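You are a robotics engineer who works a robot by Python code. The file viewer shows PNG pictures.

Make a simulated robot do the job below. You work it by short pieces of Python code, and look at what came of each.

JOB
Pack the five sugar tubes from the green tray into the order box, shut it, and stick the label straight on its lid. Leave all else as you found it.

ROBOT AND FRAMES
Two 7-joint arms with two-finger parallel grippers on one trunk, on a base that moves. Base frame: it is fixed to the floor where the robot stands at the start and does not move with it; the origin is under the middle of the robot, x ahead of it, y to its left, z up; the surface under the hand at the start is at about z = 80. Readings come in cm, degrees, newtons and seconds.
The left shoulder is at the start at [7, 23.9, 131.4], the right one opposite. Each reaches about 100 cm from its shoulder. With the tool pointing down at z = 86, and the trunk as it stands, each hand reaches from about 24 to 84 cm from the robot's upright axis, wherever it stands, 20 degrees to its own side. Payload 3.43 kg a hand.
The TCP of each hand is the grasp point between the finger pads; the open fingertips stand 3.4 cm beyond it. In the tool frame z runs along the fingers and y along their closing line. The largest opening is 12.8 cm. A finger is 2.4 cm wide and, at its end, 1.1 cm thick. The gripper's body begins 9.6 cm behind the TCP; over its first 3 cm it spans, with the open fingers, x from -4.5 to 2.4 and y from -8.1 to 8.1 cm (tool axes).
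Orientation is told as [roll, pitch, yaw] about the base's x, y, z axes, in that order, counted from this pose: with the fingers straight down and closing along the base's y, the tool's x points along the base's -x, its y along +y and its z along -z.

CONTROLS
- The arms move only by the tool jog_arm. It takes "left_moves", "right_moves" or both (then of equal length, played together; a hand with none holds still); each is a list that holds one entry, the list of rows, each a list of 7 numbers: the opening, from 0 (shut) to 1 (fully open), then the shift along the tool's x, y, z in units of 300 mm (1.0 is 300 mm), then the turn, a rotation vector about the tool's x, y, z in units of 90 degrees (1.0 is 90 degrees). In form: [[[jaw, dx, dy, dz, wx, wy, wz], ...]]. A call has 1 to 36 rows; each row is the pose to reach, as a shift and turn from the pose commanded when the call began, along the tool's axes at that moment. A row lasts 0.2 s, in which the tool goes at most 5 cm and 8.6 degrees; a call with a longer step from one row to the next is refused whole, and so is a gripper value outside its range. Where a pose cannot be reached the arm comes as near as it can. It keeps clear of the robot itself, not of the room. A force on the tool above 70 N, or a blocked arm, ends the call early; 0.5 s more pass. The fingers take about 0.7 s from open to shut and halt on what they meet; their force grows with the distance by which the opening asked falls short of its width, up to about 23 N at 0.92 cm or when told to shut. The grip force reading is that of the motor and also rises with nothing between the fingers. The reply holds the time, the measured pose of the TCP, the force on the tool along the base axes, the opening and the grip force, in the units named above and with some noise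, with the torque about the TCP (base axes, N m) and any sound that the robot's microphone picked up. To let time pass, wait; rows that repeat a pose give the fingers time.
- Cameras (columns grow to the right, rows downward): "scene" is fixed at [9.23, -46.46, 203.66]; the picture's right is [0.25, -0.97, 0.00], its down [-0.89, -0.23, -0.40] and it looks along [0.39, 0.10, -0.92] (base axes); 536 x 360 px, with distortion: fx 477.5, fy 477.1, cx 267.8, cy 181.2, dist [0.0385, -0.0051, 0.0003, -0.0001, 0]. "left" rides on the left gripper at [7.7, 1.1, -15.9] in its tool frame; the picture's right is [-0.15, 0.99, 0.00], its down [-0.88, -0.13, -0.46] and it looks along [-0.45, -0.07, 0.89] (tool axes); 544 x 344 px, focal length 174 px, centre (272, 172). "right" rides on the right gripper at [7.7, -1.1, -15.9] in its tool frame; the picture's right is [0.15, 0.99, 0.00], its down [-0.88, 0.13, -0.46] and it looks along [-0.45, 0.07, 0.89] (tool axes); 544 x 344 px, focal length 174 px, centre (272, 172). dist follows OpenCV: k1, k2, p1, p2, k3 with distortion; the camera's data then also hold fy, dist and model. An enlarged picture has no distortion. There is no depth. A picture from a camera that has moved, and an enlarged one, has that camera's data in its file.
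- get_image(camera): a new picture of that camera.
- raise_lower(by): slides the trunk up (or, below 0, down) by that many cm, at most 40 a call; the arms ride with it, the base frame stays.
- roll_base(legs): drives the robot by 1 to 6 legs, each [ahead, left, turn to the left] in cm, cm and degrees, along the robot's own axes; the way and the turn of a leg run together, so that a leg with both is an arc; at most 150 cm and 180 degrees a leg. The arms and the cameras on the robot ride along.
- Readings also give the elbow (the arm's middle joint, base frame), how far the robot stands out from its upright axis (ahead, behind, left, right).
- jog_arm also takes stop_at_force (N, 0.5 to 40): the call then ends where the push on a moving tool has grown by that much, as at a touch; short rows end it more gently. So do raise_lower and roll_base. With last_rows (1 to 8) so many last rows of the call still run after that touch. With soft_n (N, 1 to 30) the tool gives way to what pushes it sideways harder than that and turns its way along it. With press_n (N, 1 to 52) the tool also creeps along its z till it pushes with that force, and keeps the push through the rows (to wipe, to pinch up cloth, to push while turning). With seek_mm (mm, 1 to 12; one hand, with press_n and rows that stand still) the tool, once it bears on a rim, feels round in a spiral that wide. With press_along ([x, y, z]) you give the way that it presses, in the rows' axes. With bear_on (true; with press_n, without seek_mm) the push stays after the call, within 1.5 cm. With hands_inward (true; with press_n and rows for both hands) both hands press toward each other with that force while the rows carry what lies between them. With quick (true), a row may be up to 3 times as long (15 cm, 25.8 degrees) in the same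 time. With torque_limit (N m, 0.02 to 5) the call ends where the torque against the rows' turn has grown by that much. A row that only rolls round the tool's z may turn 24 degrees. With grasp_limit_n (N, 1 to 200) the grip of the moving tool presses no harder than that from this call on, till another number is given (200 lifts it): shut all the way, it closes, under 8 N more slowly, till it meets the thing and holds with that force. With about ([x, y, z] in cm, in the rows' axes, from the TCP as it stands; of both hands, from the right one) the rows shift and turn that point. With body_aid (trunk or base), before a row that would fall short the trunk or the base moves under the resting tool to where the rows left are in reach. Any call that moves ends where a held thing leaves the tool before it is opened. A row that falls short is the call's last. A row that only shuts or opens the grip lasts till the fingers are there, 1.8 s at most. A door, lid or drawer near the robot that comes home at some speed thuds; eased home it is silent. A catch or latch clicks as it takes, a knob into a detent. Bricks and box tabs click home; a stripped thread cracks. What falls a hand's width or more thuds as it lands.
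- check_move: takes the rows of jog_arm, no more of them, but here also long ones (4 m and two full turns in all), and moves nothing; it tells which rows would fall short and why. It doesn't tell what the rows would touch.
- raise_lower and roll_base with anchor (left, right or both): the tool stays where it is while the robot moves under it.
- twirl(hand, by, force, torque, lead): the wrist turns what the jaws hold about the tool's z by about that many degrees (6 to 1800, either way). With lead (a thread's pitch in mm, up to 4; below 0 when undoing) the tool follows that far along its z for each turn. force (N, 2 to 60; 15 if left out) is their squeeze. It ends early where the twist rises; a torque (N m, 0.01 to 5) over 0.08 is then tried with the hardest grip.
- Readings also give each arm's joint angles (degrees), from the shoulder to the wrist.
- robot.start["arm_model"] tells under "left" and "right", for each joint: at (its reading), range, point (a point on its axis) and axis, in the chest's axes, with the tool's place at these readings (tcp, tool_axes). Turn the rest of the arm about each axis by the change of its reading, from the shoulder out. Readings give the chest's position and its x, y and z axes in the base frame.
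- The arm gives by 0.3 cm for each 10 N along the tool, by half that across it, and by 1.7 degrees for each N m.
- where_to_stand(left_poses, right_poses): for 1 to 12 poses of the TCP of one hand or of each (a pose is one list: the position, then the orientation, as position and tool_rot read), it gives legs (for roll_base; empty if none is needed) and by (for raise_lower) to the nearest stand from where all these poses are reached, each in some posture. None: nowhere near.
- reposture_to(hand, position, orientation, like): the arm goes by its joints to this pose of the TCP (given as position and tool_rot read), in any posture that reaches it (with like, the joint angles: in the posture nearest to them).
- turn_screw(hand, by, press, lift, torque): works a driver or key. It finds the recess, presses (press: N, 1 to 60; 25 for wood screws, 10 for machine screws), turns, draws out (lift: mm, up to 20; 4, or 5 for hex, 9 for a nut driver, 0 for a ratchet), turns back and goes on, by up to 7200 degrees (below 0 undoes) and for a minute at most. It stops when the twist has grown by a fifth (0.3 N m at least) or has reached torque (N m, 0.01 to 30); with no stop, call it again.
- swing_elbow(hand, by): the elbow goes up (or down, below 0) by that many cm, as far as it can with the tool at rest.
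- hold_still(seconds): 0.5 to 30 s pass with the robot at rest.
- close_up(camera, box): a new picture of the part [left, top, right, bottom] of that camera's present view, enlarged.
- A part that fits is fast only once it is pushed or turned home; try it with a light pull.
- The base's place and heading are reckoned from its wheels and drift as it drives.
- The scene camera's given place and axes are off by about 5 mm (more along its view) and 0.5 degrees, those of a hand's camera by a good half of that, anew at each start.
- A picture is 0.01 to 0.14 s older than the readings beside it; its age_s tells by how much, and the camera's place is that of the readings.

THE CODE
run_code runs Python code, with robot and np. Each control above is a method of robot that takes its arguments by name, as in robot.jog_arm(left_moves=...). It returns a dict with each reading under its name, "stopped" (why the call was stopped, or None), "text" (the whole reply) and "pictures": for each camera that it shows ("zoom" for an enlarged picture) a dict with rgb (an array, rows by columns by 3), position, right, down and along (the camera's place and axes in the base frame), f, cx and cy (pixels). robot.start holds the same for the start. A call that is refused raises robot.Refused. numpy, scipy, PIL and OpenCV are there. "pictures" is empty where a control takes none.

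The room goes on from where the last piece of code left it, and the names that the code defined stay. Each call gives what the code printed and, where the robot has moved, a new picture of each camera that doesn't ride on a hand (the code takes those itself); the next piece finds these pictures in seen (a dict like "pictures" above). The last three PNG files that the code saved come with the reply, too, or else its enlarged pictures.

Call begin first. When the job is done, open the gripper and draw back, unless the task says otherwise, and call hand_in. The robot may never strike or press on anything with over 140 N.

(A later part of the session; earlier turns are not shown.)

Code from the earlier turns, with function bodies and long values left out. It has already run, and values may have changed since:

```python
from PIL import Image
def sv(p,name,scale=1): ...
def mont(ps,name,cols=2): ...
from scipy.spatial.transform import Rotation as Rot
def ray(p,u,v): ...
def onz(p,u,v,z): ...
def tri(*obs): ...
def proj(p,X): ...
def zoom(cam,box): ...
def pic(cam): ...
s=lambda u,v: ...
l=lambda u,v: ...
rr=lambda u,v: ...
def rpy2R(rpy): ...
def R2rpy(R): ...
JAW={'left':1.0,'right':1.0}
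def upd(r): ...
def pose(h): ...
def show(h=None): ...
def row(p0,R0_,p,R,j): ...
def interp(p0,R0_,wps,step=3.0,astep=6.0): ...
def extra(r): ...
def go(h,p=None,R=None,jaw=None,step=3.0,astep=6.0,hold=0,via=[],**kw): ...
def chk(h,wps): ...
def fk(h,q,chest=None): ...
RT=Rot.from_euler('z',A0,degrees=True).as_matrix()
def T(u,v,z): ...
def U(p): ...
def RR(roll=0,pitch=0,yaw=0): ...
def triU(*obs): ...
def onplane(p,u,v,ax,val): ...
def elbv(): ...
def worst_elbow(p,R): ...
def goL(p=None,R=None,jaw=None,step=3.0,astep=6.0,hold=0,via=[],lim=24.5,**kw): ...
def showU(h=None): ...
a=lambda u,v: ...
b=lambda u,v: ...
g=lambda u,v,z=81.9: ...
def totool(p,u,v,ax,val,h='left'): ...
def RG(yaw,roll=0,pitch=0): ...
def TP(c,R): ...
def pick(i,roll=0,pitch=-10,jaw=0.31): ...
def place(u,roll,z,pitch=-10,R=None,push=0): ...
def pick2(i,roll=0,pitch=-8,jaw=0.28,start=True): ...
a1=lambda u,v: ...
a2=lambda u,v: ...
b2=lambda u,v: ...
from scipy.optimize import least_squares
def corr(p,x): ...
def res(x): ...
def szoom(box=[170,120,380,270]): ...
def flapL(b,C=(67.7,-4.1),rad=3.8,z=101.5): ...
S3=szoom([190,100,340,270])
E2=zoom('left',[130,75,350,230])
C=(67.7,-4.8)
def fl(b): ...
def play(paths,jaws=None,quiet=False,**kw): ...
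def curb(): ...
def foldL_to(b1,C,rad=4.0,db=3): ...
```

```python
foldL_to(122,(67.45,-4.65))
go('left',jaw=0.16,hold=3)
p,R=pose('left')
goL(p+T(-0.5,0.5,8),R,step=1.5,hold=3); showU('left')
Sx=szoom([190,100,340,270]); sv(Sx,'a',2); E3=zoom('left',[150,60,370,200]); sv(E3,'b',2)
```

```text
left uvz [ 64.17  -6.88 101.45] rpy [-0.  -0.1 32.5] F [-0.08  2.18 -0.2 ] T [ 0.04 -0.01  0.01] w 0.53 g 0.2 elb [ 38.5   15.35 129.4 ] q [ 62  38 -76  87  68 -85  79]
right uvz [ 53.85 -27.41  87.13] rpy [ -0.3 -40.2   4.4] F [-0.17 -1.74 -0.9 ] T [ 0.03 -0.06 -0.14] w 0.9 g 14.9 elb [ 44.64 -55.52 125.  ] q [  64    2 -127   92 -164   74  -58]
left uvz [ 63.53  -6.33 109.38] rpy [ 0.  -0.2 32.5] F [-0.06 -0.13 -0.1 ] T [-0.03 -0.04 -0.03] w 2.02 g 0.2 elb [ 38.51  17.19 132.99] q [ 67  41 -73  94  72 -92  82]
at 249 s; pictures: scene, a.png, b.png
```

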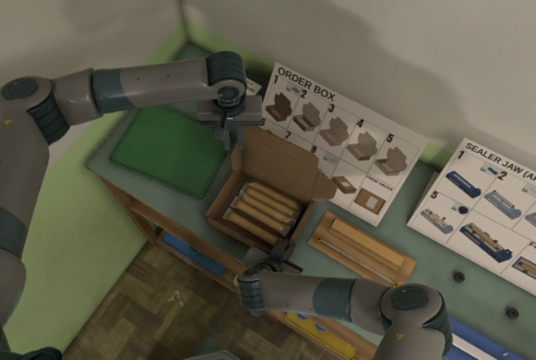

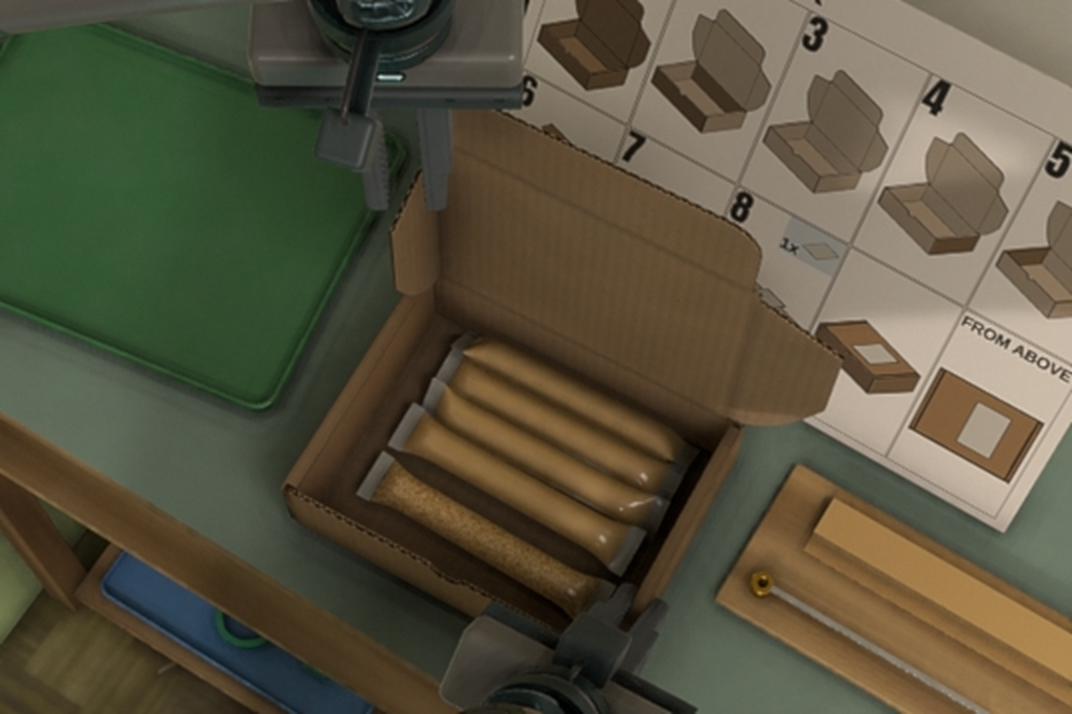

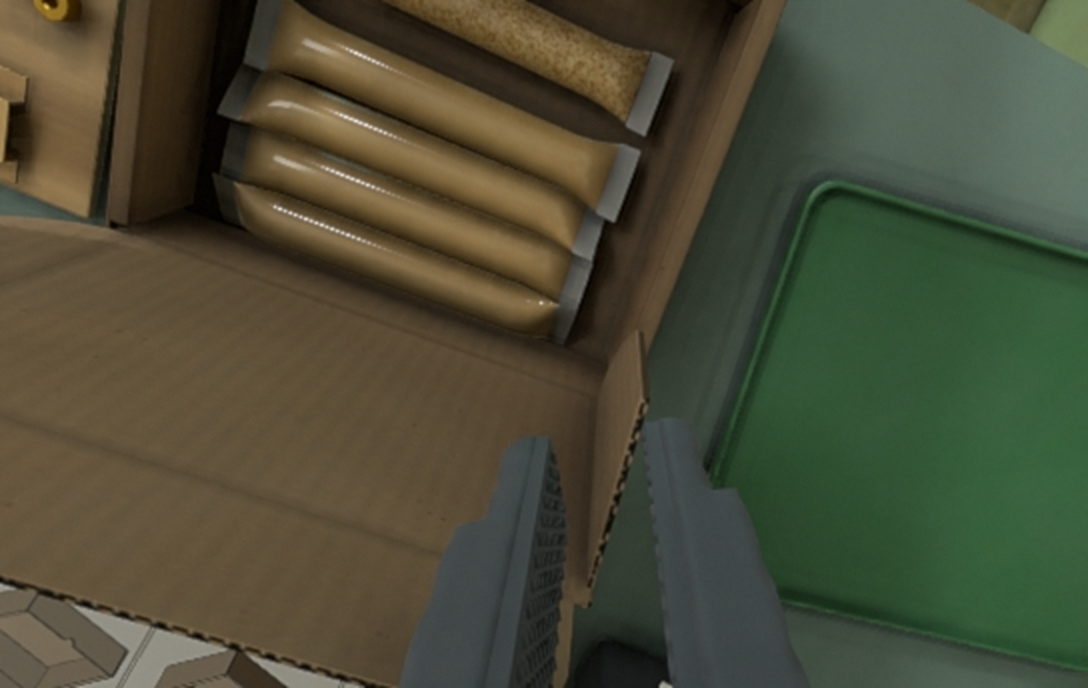

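```python
tip=onplane(E3,645/2,402/2,2,101.0); root=onplane(E3,586/2,600/2,2,103.05); knee=onplane(E3,640/2,333/2,2,93.7)
print(tip,root,knee, 'b=',np.degrees(np.arctan2(-(tip-root)[0],(tip-root)[1])))
print('BR out',onplane(E3,111/2,222/2,2,86.6),'BRin',onplane(E3,128/2,225/2,2,86.6), 'hingeL',onplane(E3,601/2,393/2,2,86.8))
upd(robot.hold_still(seconds=10))
E4=zoom('left',[150,60,370,200]); sv(E4,'b',2)
```

```text
[ 62.79  -5.32 101.  ] [ 68.53  -4.67 103.05] [62.46 -5.31 93.7 ] b= 96.43687601576335
BR out [ 68.73 -26.81  86.6 ] BRin [ 68.56 -26.13  86.6 ] hingeL [67.05 -4.84 86.8 ]
at 259 s; pictures: scene, b.png
```

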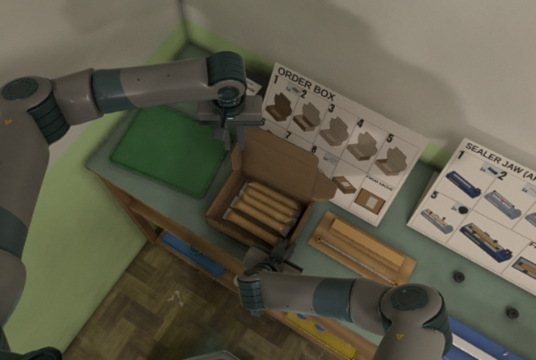

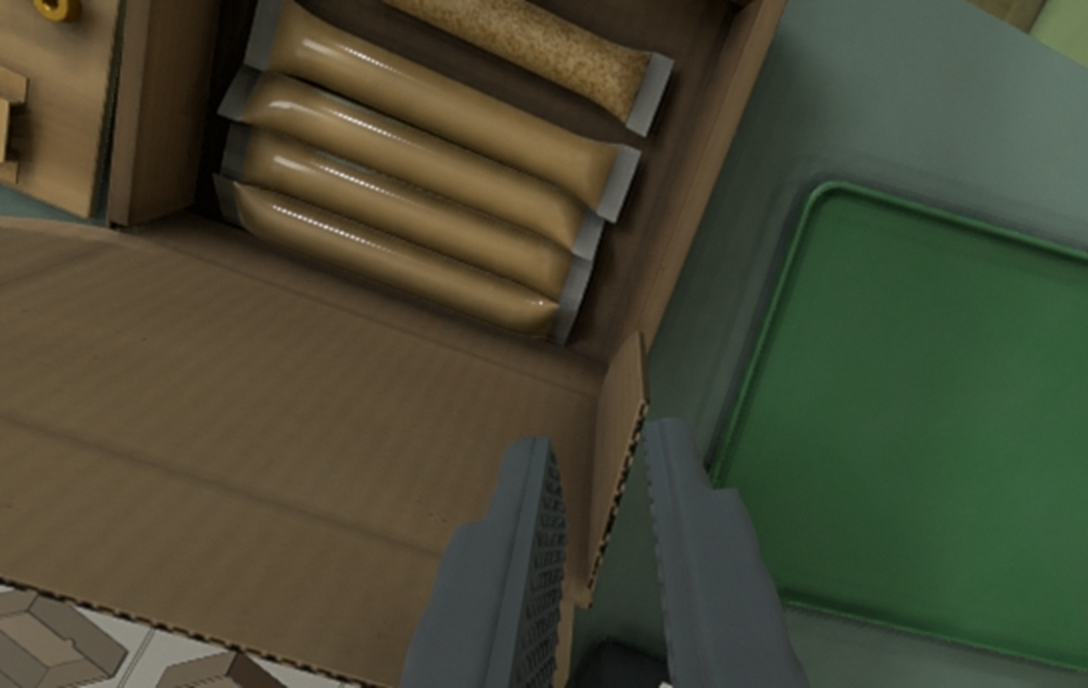

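```python
C=(68.1,-4.7)
def flapL(b,C=C,rad=4.6,z=102.0):
    t=np.radians(b); return (T(C[0]-rad*np.sin(t),C[1]+rad*np.cos(t),z),RR(0,0,-90+b))
goL(*flapL(97,z=108),jaw=0.16,hold=1)
r=goL(*flapL(97),step=0.6,stop_at_force=3)
go('left',jaw=0.045,hold=4)
foldL_to(130,C,rad=4.6); foldL_to(146,C,rad=4.6)
sv(pic('left'),'c',1)
foldL_to(112,C,rad=4.6,db=4)
go('left',jaw=0.16,hold=3)
p,R=pose('left')
goL(T(63.5,-6.3,109.4),RR(0,0,32.5),via=[(p+[0,0,5],R)],step=1.5,hold=3); showU('left')
Sx=szoom([190,100,340,270]); sv(Sx,'a',2); E3=zoom('left',[150,60,370,200]); sv(E3,'b',2)
```

```text
left uvz [ 64.69  -7.58 102.03] rpy [ 0.6  0.1 40.2] F [-0.53  0.98  0.1 ] T [ 0.04  0.04 -0.03] w 0.58 g 0.5 elb [ 39.13  14.29 129.25] q [ 62  36 -75  86  68 -87  86]
right uvz [ 53.84 -27.4   87.13] rpy [ -0.2 -40.2   4.4] F [ 0.66 -0.1   0.5 ] T [-0.02  0.07 -0.14] w 0.9 g 14.9 elb [ 44.64 -55.52 125.  ] q [  64    2 -127   92 -164   74  -58]
left uvz [ 65.51  -8.53 101.88] rpy [ 0.   0.2 56. ] F [-0.22  0.67 -0.4 ] T [ 0.05  0.11 -0.09] w 0.7 g 3.0 elb [ 39.31  13.42 128.6 ] q [ 61  35 -72  84  67 -88 102]
right uvz [ 53.86 -27.41  87.13] rpy [ -0.3 -40.2   4.3] F [ 0.56 -0.76 -0.2 ] T [-0.02 -0.04 -0.15] w 0.9 g 14.4 elb [ 44.64 -55.52 125.  ] q [  64    2 -127   92 -164   74  -58]
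  > stopped in row 7 (left hand): the held thing left the tool; the commanded pose is now the measured one
left uvz [ 63.87  -6.41 101.96] rpy [-0.2 -0.2 22. ] F [ 0.26  0.82 -0.5 ] T [ 0.05 -0.02  0.02] w 0.54 g 0.6 elb [ 38.07  15.68 129.81] q [ 62  39 -76  88  69 -85  69]
right uvz [ 53.85 -27.39  87.13] rpy [ -0.1 -40.2   4.4] F [0.63 0.31 0.2 ] T [ 0.02 -0.09 -0.09] w 0.89 g 14.5 elb [ 44.67 -55.54 124.87] q [  64    2 -127   92 -164   74  -58]
left uvz [ 63.43  -6.4  109.42] rpy [ 0.   0.  32.8] F [ 0.16 -0.16  0.7 ] T [0.01 0.01 0.02] w 2.03 g 0.0 elb [ 38.6   16.57 133.18] q [ 67  41 -73  93  73 -92  82]
at 280 s; pictures: scene, c.png, a.png, b.png
```

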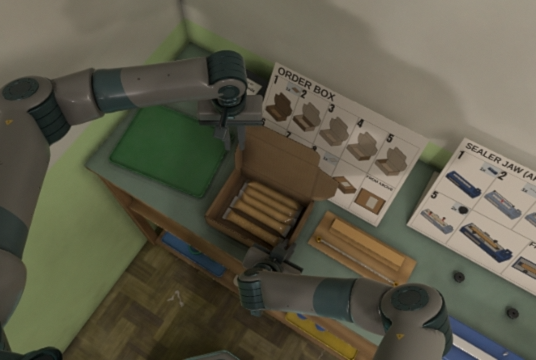

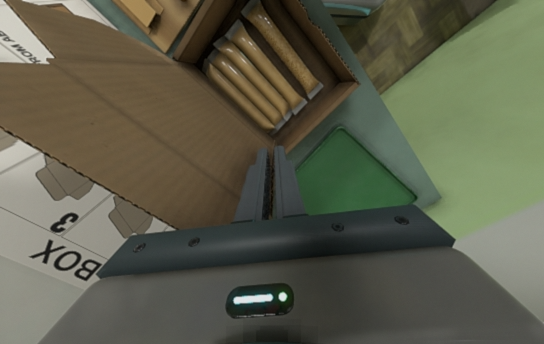

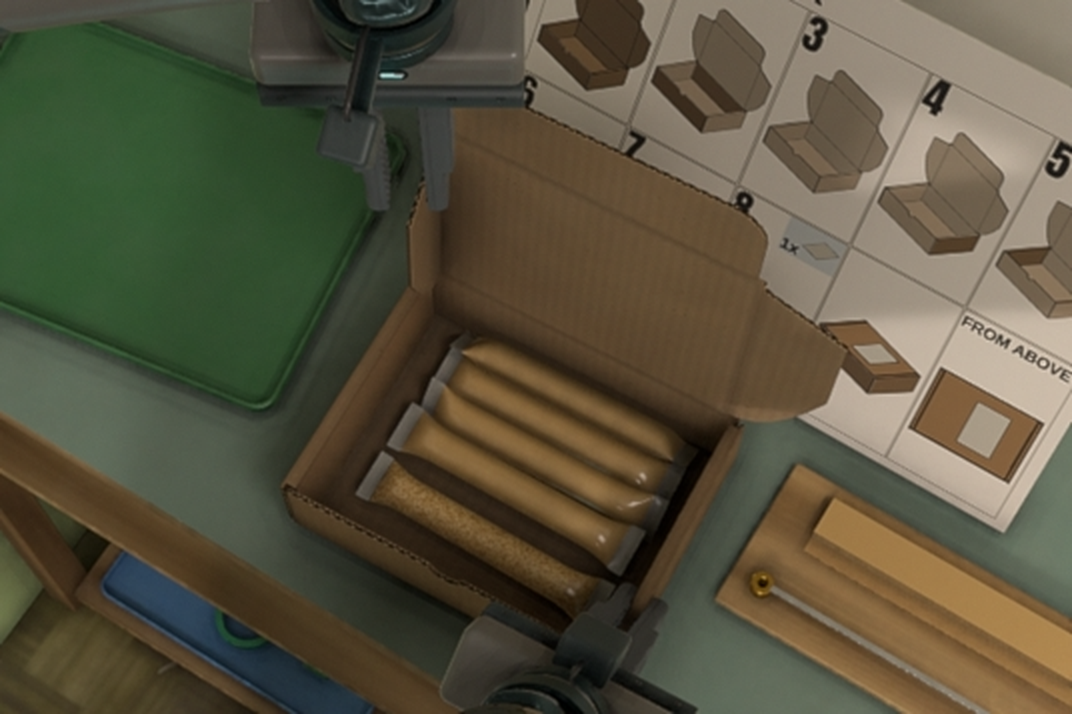

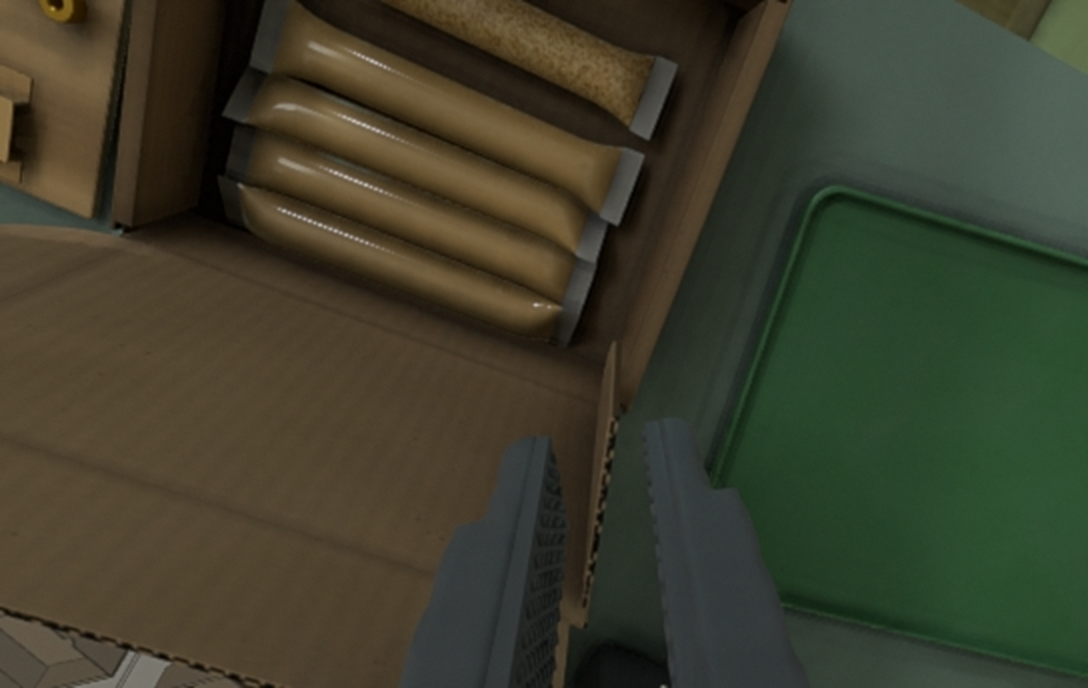

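```python
tip=onplane(E3,616/2,418/2,2,101.5); root=onplane(E3,580/2,620/2,2,102.9)
print(tip,root,'b=',np.degrees(np.arctan2(-(tip-root)[0],(tip-root)[1])))
BX=dict(o=np.array([67.8,-15.35,86.75]),yaw=4.1)
def RB(): return Rot.from_euler('z',BX['yaw'],degrees=True).as_matrix()
def Bp(x,y,z): return T(*(BX['o']+RB()@np.array([x,y,z],float)))   # box frame -> base
def Bi(p): return RB().T@(U(p)-BX['o'])
def BR_(roll=0,pitch=0,yaw=0): return RT@RB()@rpy2R([roll,pitch,yaw])
def lidR(al): return RT@RB()@Rot.from_euler('y',al-90,degrees=True).as_matrix()  # lid frame: z along lid, x = outer normal, y = left
def Lp(al,x,y,z): return Bp(0,0,0)+lidR(al)@np.array([x,y,z],float)
print(Bi(T(*root)), onplane(Sx,847/2,346/2,2,101.0), Bi(T(*onplane(Sx,847/2,346/2,2,101.0))))
def flapR(b,al=97,rad=4.5,s=15.2,cy=-10.45):
    t=np.radians(b)
    return Lp(al,-rad*np.sin(t),cy-rad*np.cos(t),s), lidR(al)@rpy2R([0,0,90-b])
goL(T(63,-8,116),RR(0,0,35),jaw=0.3)
chk('left',[flapR(0,s=29),flapR(0),flapR(70),flapR(145)])
goL(*flapR(0,s=29)); showU('left')
goL(*flapR(0,s=21),hold=2); showU('left')
E5=zoom('left',[200,100,350,220]); sv(E5,'a',2); sv(szoom([190,100,380,270]),'b',2)
```

```text
[ 63.35  -5.96 101.5 ] [ 69.28  -4.47 102.9 ] b= 104.10563009845544
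[ 2.26 10.74 16.15] [ 70.51 -31.06 101.  ] [  1.58 -15.86  14.25]
every row is in reach
left uvz [ 72.61 -30.01 115.67] rpy [ 6.9  0.2 93.9] F [ 0.06 -0.51  0.3 ] T [-0.01  0.03 -0.01] w 3.81 g 0.0 elb [ 48.72  -8.43 136.53] q [  77    5  -70   54   73 -101  140]
left uvz [ 71.49 -30.08 107.52] rpy [ 6.9  0.2 94.3] F [-1.11  0.17  0.1 ] T [ 0.01 -0.01 -0.02] w 3.81 g 0.0 elb [ 47.55  -8.1  132.44] q [ 71   5 -72  53  71 -95 140]
at 286 s; pictures: scene, a.png, b.png
```

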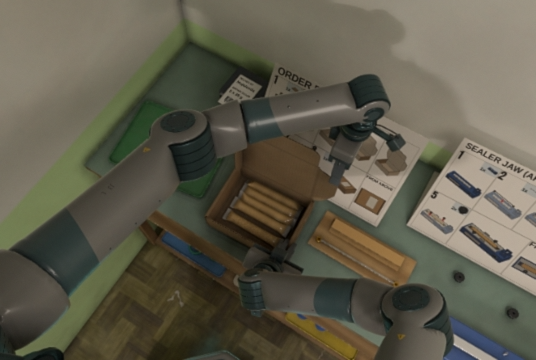

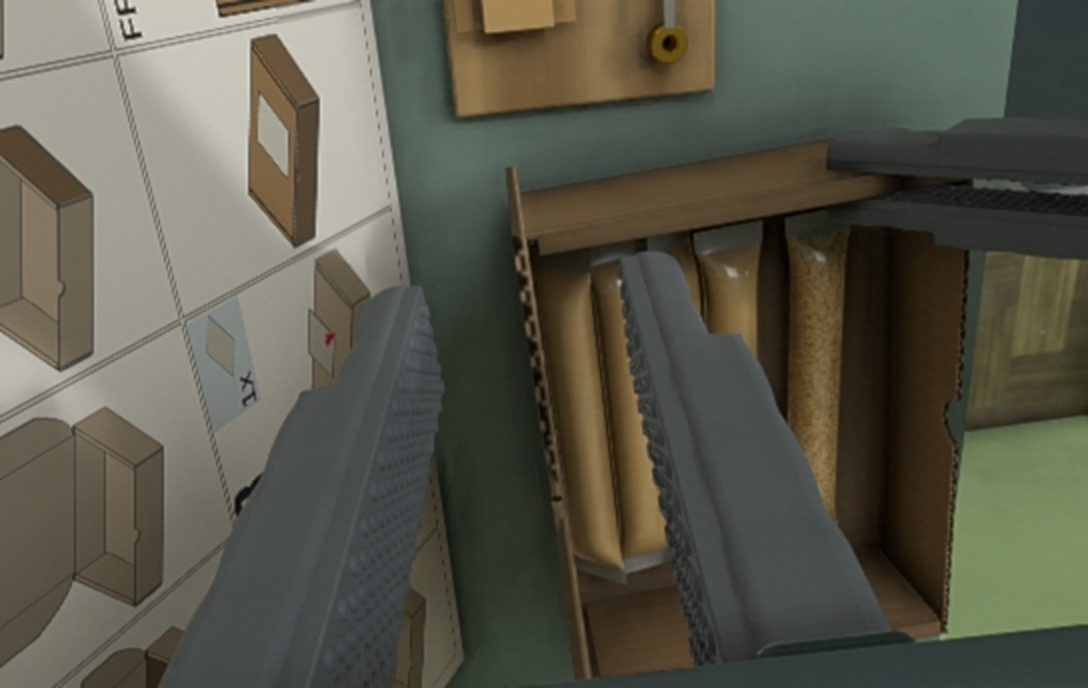

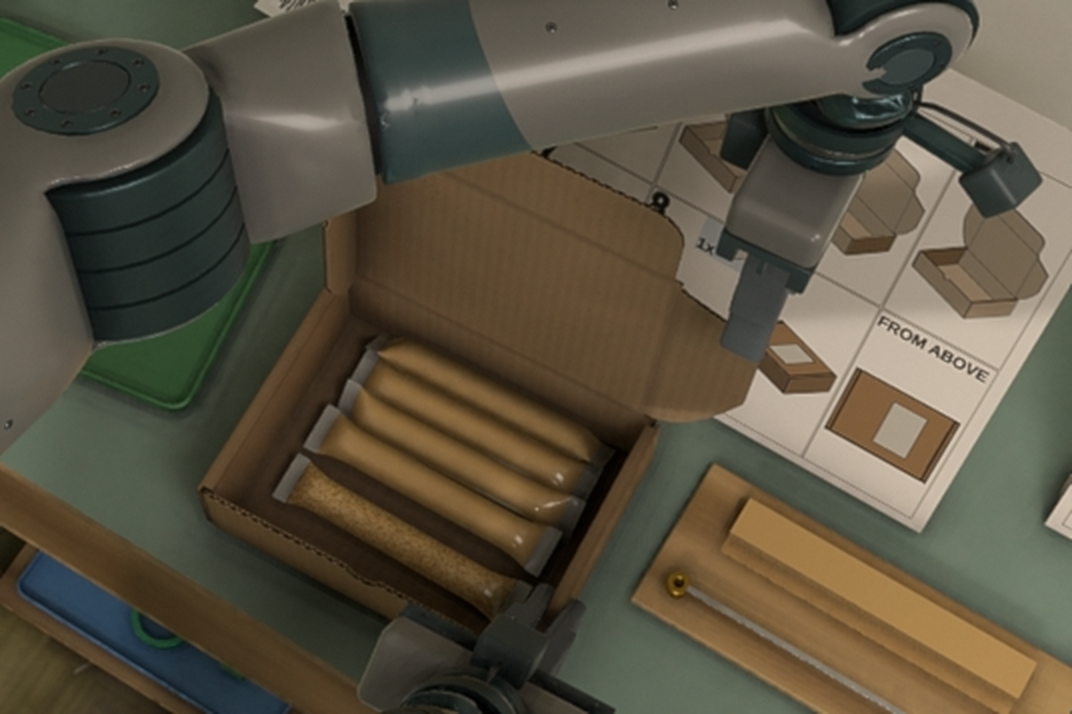

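```python
def Li(al,p): return lidR(al).T@(np.array(p)-Bp(0,0,0))
def onlid(p,u,v,al,ax,val):
    o,d=ray(p,u,v); o=Li(al,o); d=lidR(al).T@d; return o+d*(val-o[ax])/d[ax]
print('tip',onlid(E5,518/2,238/2,97,2,14.25),'root',onlid(E5,557/2,500/2,97,2,16.3),'knee',onlid(E5,511/2,168/2,97,2,7.0))
r=goL(*flapR(0),step=0.6,stop_at_force=3)
go('left',jaw=0.045,hold=4); showU('left')
def curbR(al=97): return 90-R2rpy(lidR(al).T@pose('left')[1])[2]
def foldR_to(b1,db=3,**k2):
    for k in range(6):
        b0=curbR()
        if abs(b1-b0)<1.5: break
        n=int(np.ceil(abs(b1-b0)/db))
        r=play({'left':[flapR(b,**k2) for b in np.linspace(b0,b1,n+1)[1:]]})
        if r['stopped'] and 'left the tool' not in r['stopped']: break
    upd(robot.hold_still(seconds=1.5)); showU()
foldR_to(50); foldR_to(100)
sv(szoom([190,100,380,270]),'a',2); sv(pic('left'),'b',2)
```

```text
tip [ -0.03 -15.78  14.25] root [-0.11 -9.78 16.3 ] knee [  0.24 -15.77   7.  ]
left uvz [ 70.57 -30.05 102.02] rpy [ 7.2 -0.3 94.3] F [ 0.09 -0.29  0.5 ] T [-0.01  0.03 -0.02] w 0.86 g 0.1 elb [ 46.77  -8.91 129.32] q [ 67   4 -73  50  68 -91 137]
left uvz [ 67.2  -28.79 102.21] rpy [ 3.9  5.3 44.2] F [-0.02 -2.21 -1.8 ] T [-0.08 -0.02  0.03] w 0.65 g 1.5 elb [ 46.37  -4.27 128.83] q [ 66  10 -77  64  71 -90  96]
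right uvz [ 53.74 -27.56  87.13] rpy [  0.1 -40.3   4.6] F [1.38 2.23 1.  ] T [ 0.15 -0.06  0.06] w 0.89 g 15.1 elb [ 44.44 -55.7  124.85] q [  64    2 -127   92 -164   74  -58]
left uvz [ 65.84 -25.17 102.38] rpy [-1.1  7.1 -6. ] F [-0.34 -2.53 -0.4 ] T [-0.06  0.    0.02] w 0.64 g 1.1 elb [ 45.74   0.12 129.97] q [ 68  16 -81  70  74 -89  47]
right uvz [ 53.86 -27.47  87.18] rpy [  0.1 -40.2   4.6] F [ 0.3   1.67 -0.1 ] T [0.1  0.04 0.07] w 0.89 g 14.9 elb [ 44.44 -55.7  124.85] q [  64    2 -127   92 -164   74  -58]
at 302 s; pictures: scene, a.png, b.png
```

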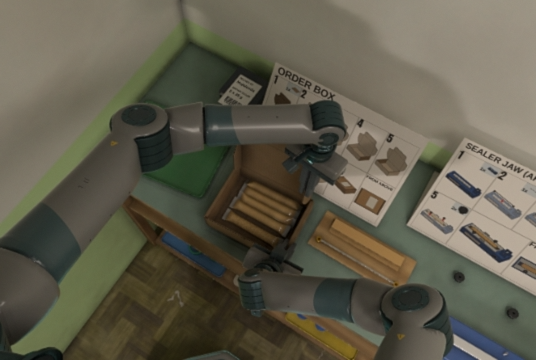

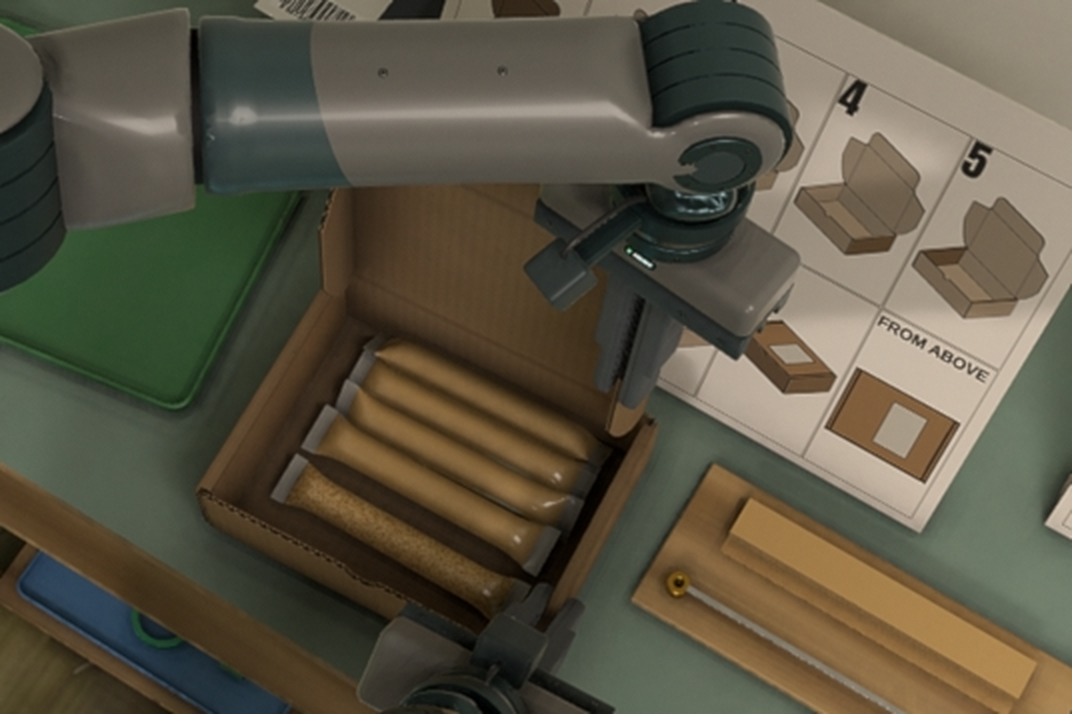

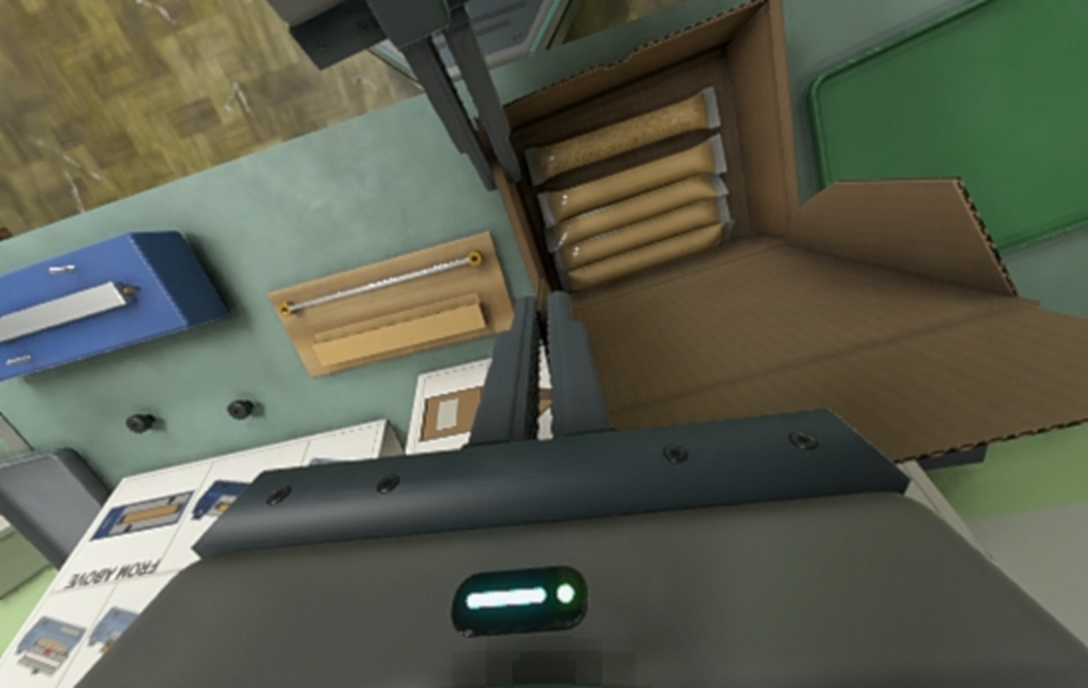

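```python
foldR_to(141)
foldR_to(108,db=4)
go('left',jaw=0.16,hold=3)
p,R=pose('left')
goL(p-R[:,2]*6,R,step=1.5)
goL(Bp(-5,-3,30),BR_(0,0,0),hold=3); showU('left')
Sx=szoom([190,100,380,270]); sv(Sx,'a',2); E6=zoom('left',[130,40,400,211]); sv(E6,'b',2)
```

```text
left uvz [ 67.45 -22.37 101.97] rpy [ -5.5   4.3 -46.9] F [-1.69 -1.28  0.2 ] T [-0.05  0.05  0.02] w 0.65 g 3.7 elb [ 45.89   1.54 130.65] q [ 69  18 -83  68  77 -87   3]
right uvz [ 53.89 -27.46  87.18] rpy [  0.  -40.2   4.4] F [ 1.5   1.54 -0.2 ] T [ 0.05 -0.   -0.05] w 0.89 g 14.7 elb [ 44.89 -55.66 124.66] q [  64    2 -127   92 -164   74  -58]
  > stopped in row 5 (left hand): the held thing left the tool; the commanded pose is now the measured one
left uvz [ 66.11 -24.58 102.28] rpy [ -2.3   6.6 -14.4] F [-1.68 -0.34 -0.4 ] T [-0.02 -0.01 -0.01] w 0.51 g 0.2 elb [ 45.96   0.12 130.28] q [ 68  16 -81  70  75 -89  38]
right uvz [ 53.87 -27.49  87.18] rpy [  0.  -40.2   4.4] F [0.74 1.29 0.1 ] T [ 0.03 -0.04 -0.08] w 0.89 g 14.7 elb [ 44.58 -55.7  124.99] q [  64    2 -127   92 -164   74  -58]
left uvz [ 62.83 -18.77 116.73] rpy [-0.2 -0.2  4.3] F [-0.92 -0.09  0.  ] T [-0.   -0.03  0.  ] w 2.02 g 0.0 elb [ 44.31   9.74 137.15] q [ 76  30 -76  96  78 -98  68]
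at 317 s; pictures: scene, a.png, b.png
```

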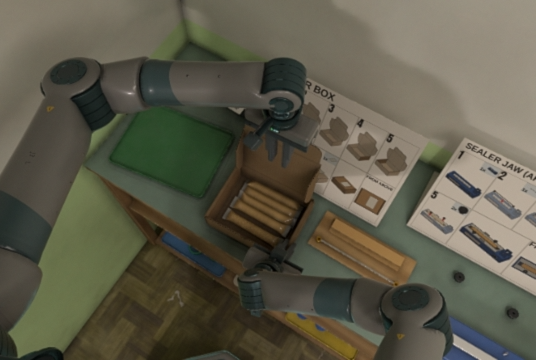

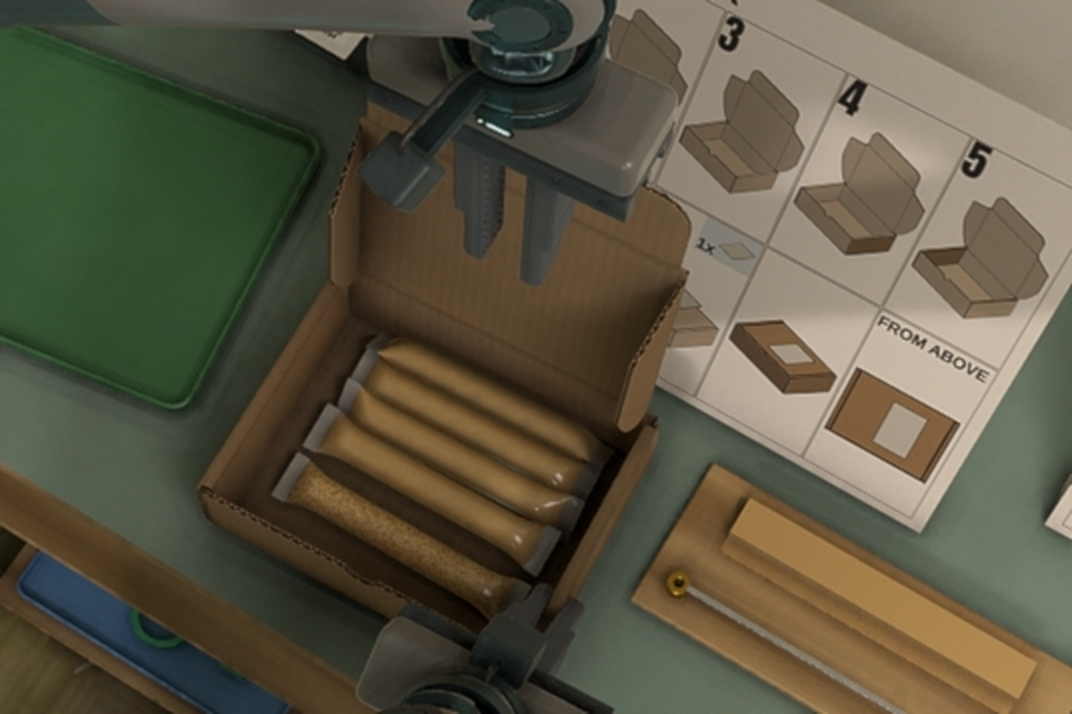

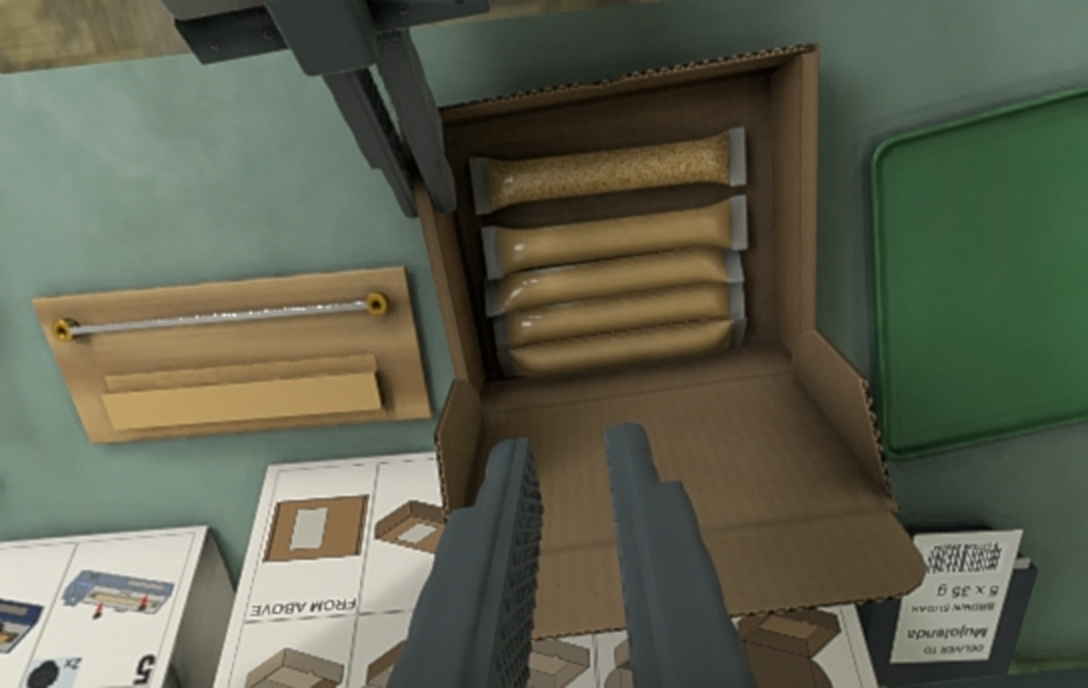

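```python
from PIL import ImageDraw
G=dict(Ll=17.0,Lt=5.7,cy=10.45,D=17.45,Wo=11.7,Wi=10.7,H=6.4)
def model(al,bl,br,tau):
    Ll,Lt,cy=G['Ll'],G['Lt'],G['cy']; D,Wo,Wi=G['D'],G['Wo'],G['Wi']; zt=-0.15
    P={}; polys=[]
    for n,(x,y) in dict(FL=(-D,Wo),FR=(-D,-Wo),BR=(0,-Wo),BL=(0,Wo)).items(): P[n]=Bp(x,y,zt); P[n+'b']=Bp(x,y,-G['H'])
    polys.append([P['BL'],P['FL'],P['FR'],P['BR']]); polys.append([P['FL'],P['FLb'],P['FRb'],P['FR']])
    polys.append([Bp(0,Wi,zt),Bp(-D,Wi,zt)]);polys.append([Bp(0,-Wi,zt),Bp(-D,-Wi,zt)])
    P['lidL']=Lp(al,0,cy,Ll);P['lidR']=Lp(al,0,-cy,Ll);P['hL']=Lp(al,0,cy,0);P['hR']=Lp(al,0,-cy,0)
    polys.append([P['hL'],P['lidL'],P['lidR'],P['hR'],P['hL']])
    for nm,sg,b in(('L',1,bl),('R',-1,br)):
        t=np.radians(b); f=lambda r,s:Lp(al,-r*np.sin(t),sg*(cy+r*np.cos(t)),s)
        P[nm+'tip']=f(5.6,14.25);P[nm+'knee']=f(5.6,7.0);P[nm+'root']=f(0,16.3)
        polys.append([f(0,0.2),f(2,0.8),f(4,2.8),P[nm+'knee'],P[nm+'tip'],P[nm+'root']])
    t=np.radians(tau); f=lambda r,y:Lp(al,-r*np.sin(t),y,Ll+r*np.cos(t))
    P['tL']=f(Lt,8.1);P['tR']=f(Lt,-8.1)
    polys.append([f(0,10),f(Lt-2,10),f(Lt-0.6,9.4),P['tL'],P['tR'],f(Lt-0.6,-9.4),f(Lt-2,-10),f(0,-10)])
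    return P,polys
def overlay(p,name,ang,scale=2):
    im=Image.fromarray(p['rgb'].astype(np.uint8)); im=im.resize((im.width*scale,im.height*scale),Image.LANCZOS); d=ImageDraw.Draw(im)
    for pl in model(*ang)[1]:
        if all((x-p['position'])@p['along']>1 for x in pl): d.line([tuple(proj(p,x)*scale) for x in pl],fill=(0,255,255),width=1)
    im.save(name+'.png')
def fit(obs,ang0,free=(0,1,2,3),box=False):
    o0=BX['o'].copy();y0=BX['yaw']
    def un(x):
        a=list(ang0)
        for k,i in enumerate(free): a[i]=x[k]
        if box: BX['o']=o0+[x[-3],x[-2],0]; BX['yaw']=y0+x[-1]
        return a
    def rs(x):
        P,_=model(*un(x)); out=[]
        for p,n,uv in obs:
            out+=list((proj(p,P[n])-np.array(uv)/2)*((P[n]-p['position'])@p['along'])/p['f'])
        return np.array(out)
    s=least_squares(rs,[ang0[i] for i in free]+([0,0,0] if box else []))
    a=un(s.x); print('angles',np.array(a),'box',BX,'res',s.fun); return a
ANG=fit([(E6,'Ltip',(864,378)),(E6,'Lknee',(813,329)),(E6,'Lroot',(893,503)),(E6,'Rtip',(436,437)),(E6,'Rknee',(457,379)),(E6,'FL',(819,43)),(E6,'hR',(482,400)),(Sx,'Rtip',(632,366)),(Sx,'lidR',(688,270)),(Sx,'Ltip',(330,209)),(Sx,'FL',(198,487)),(Sx,'BR',(659,425))],[100,100,100,0],free=(0,1,2),box=True)
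overlay(E6,'a',ANG); overlay(Sx,'b',ANG)
```

```text
angles [ 99.31 101.32  92.58   0.  ] box {'o': array([ 68.03, -15.  ,  86.75]), 'yaw': np.float64(3.4555543939539137)} res [-0.03  0.17  0.12 -0.26 -0.18  0.08  0.   -0.12 -0.15 -0.46  0.06  0.1  -0.01  0.39  0.02 -0.24 -0.09 -0.26  0.08  0.18 -0.02  0.04 -0.09  0.08]
at 317 s; pictures: a.png, b.png
```

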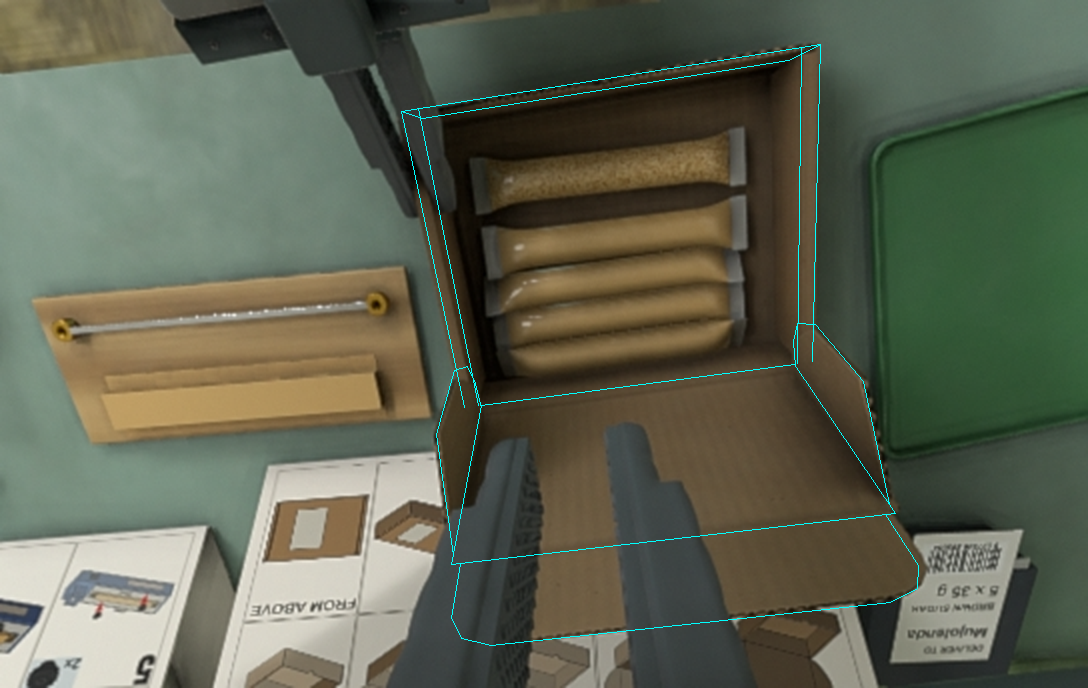

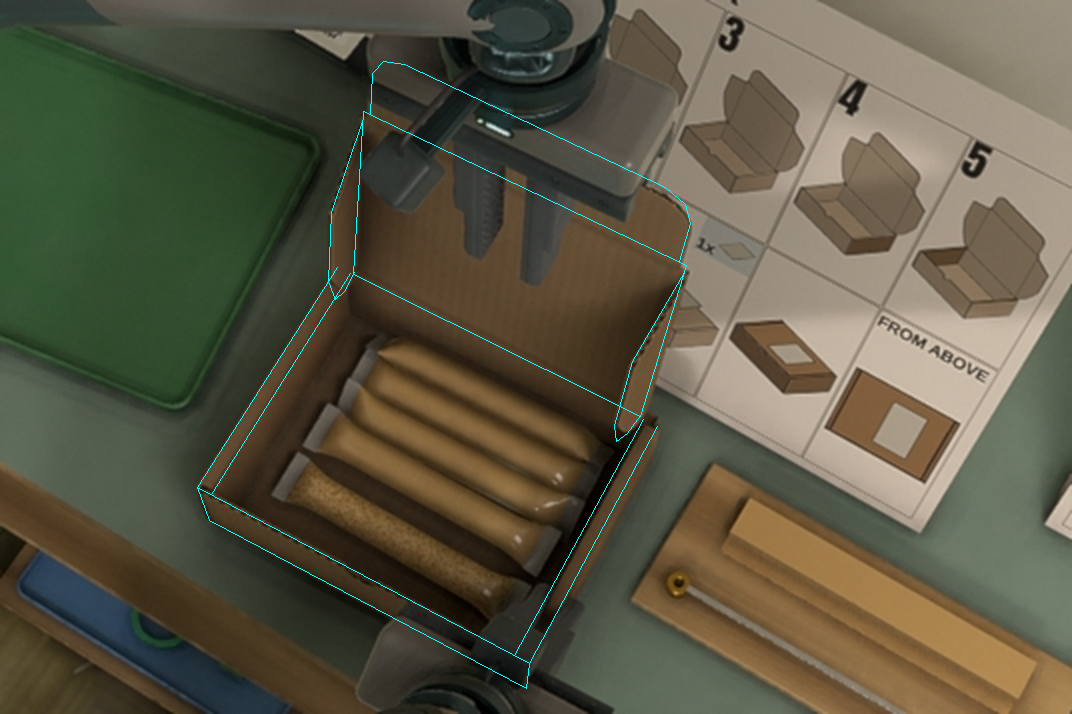

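```python
def tuck(tau,al=99.3,rad=5.7,y=3.5):
    t=np.radians(tau)
    Rf=lidR(al)@Rot.from_euler('y',-tau,degrees=True).as_matrix()
    return Lp(al,-rad*np.sin(t),y,17.0+rad*np.cos(t)), Rf@rpy2R([0,0,-90])
goL(Bp(-1,0,31),BR_(0,0,-50),jaw=0.3)
goL(*tuck(0,rad=11.5),hold=2); showU('left')
chk('left',[tuck(t) for t in (0,20,40,60,80,100,115)])
print([round(worst_elbow(*tuck(t)),1) for t in (0,20,40,60,80,100,115)])
E7=zoom('left',[200,100,350,220]); overlay(E7,'a',ANG)
```

```text
left uvz [ 72.22 -11.28 114.93] rpy [ -9.2   0.  -86.6] F [0.19 0.06 0.3 ] T [ 0.05 -0.   -0.01] w 3.8 g 0.1 elb [ 46.35   6.4  138.97] q [ 80  25 -80  62  85 -98 -50]
every row is in reach
[np.float64(6.9), np.float64(14.0), np.float64(17.6), np.float64(18.8), np.float64(18.2), np.float64(15.7), np.float64(12.3)]
at 321 s; pictures: scene, a.png
```

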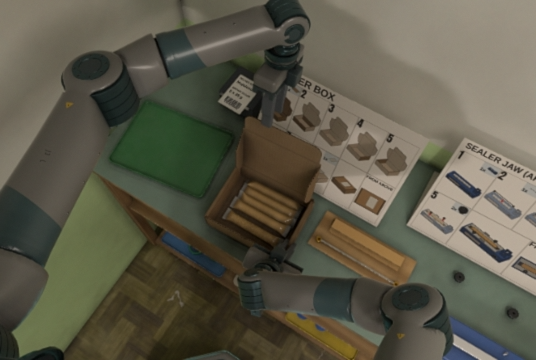

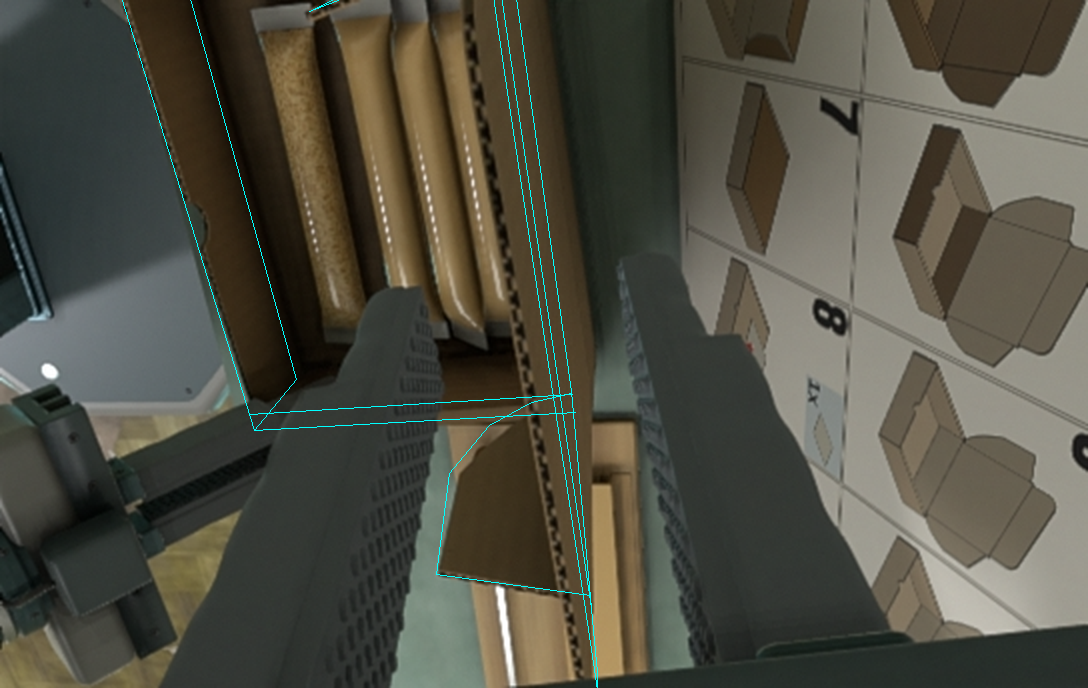

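```python
AL=98.3
r=goL(*tuck(0,al=AL),step=0.6,stop_at_force=3)
go('left',jaw=0.045,hold=4); showU('left')
def curtau(al):
    z=lidR(al).T@(-pose('left')[1][:,2]); return np.degrees(np.arctan2(-z[0],z[2]))
def foldT_to(b1,al,db=3,**k2):
    for k in range(6):
        b0=curtau(al)
        if abs(b1-b0)<1.5: break
        n=int(np.ceil(abs(b1-b0)/db))
        r=play({'left':[tuck(b,al=al,**k2) for b in np.linspace(b0,b1,n+1)[1:]]})
        if r['stopped'] and 'left the tool' not in r['stopped']: break
    upd(robot.hold_still(seconds=1.5)); showU()
foldT_to(40,AL); foldT_to(80,AL)
overlay(szoom([190,100,380,270]),'a',[AL,101,93,80]); overlay(pic('left'),'b',[AL,101,93,80])
```

```text
left uvz [ 71.24 -11.19 109.18] rpy [ -8.6  -0.1 -86.5] F [-0.67 -0.22 -0.7 ] T [0.03 0.01 0.04] w 0.7 g 0.1 elb [ 45.63   6.77 135.97] q [ 76  26 -82  64  83 -92 -49]
left uvz [ 67.1  -11.55 108.59] rpy [ 31.8   0.2 -86.7] F [-0.12  0.38  5.8 ] T [-0.02  0.18  0.09] w 0.79 g 6.1 elb [ 38.45  17.19 132.76] q [ 68  41 -86 109  40 -76 -14]
right uvz [ 53.88 -27.43  87.18] rpy [  0.  -40.2   4.4] F [1.9  0.93 0.2 ] T [ 0.07  0.02 -0.09] w 0.89 g 14.8 elb [ 44.55 -55.36 125.23] q [  64    2 -127   92 -164   74  -58]
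  > stopped in row 14 (left hand): the held thing left the tool; the commanded pose is now the measured one
left uvz [ 64.95 -11.62 105.63] rpy [ 71.2  -0.3 -86.5] F [-0.26 -1.14  2.9 ] T [-0.01  0.08 -0.01] w 0.64 g 2.4 elb [ 32.18  17.78 123.37] q [ 49  42 -92 113 -24 -76  10]
right uvz [ 53.87 -27.43  87.18] rpy [  0.  -40.2   4.4] F [ 1.24  1.03 -0.3 ] T [ 0.05  0.03 -0.08] w 0.89 g 14.4 elb [ 44.55 -55.36 125.23] q [  64    2 -127   92 -164   74  -58]
at 336 s; pictures: scene, a.png, b.png
```

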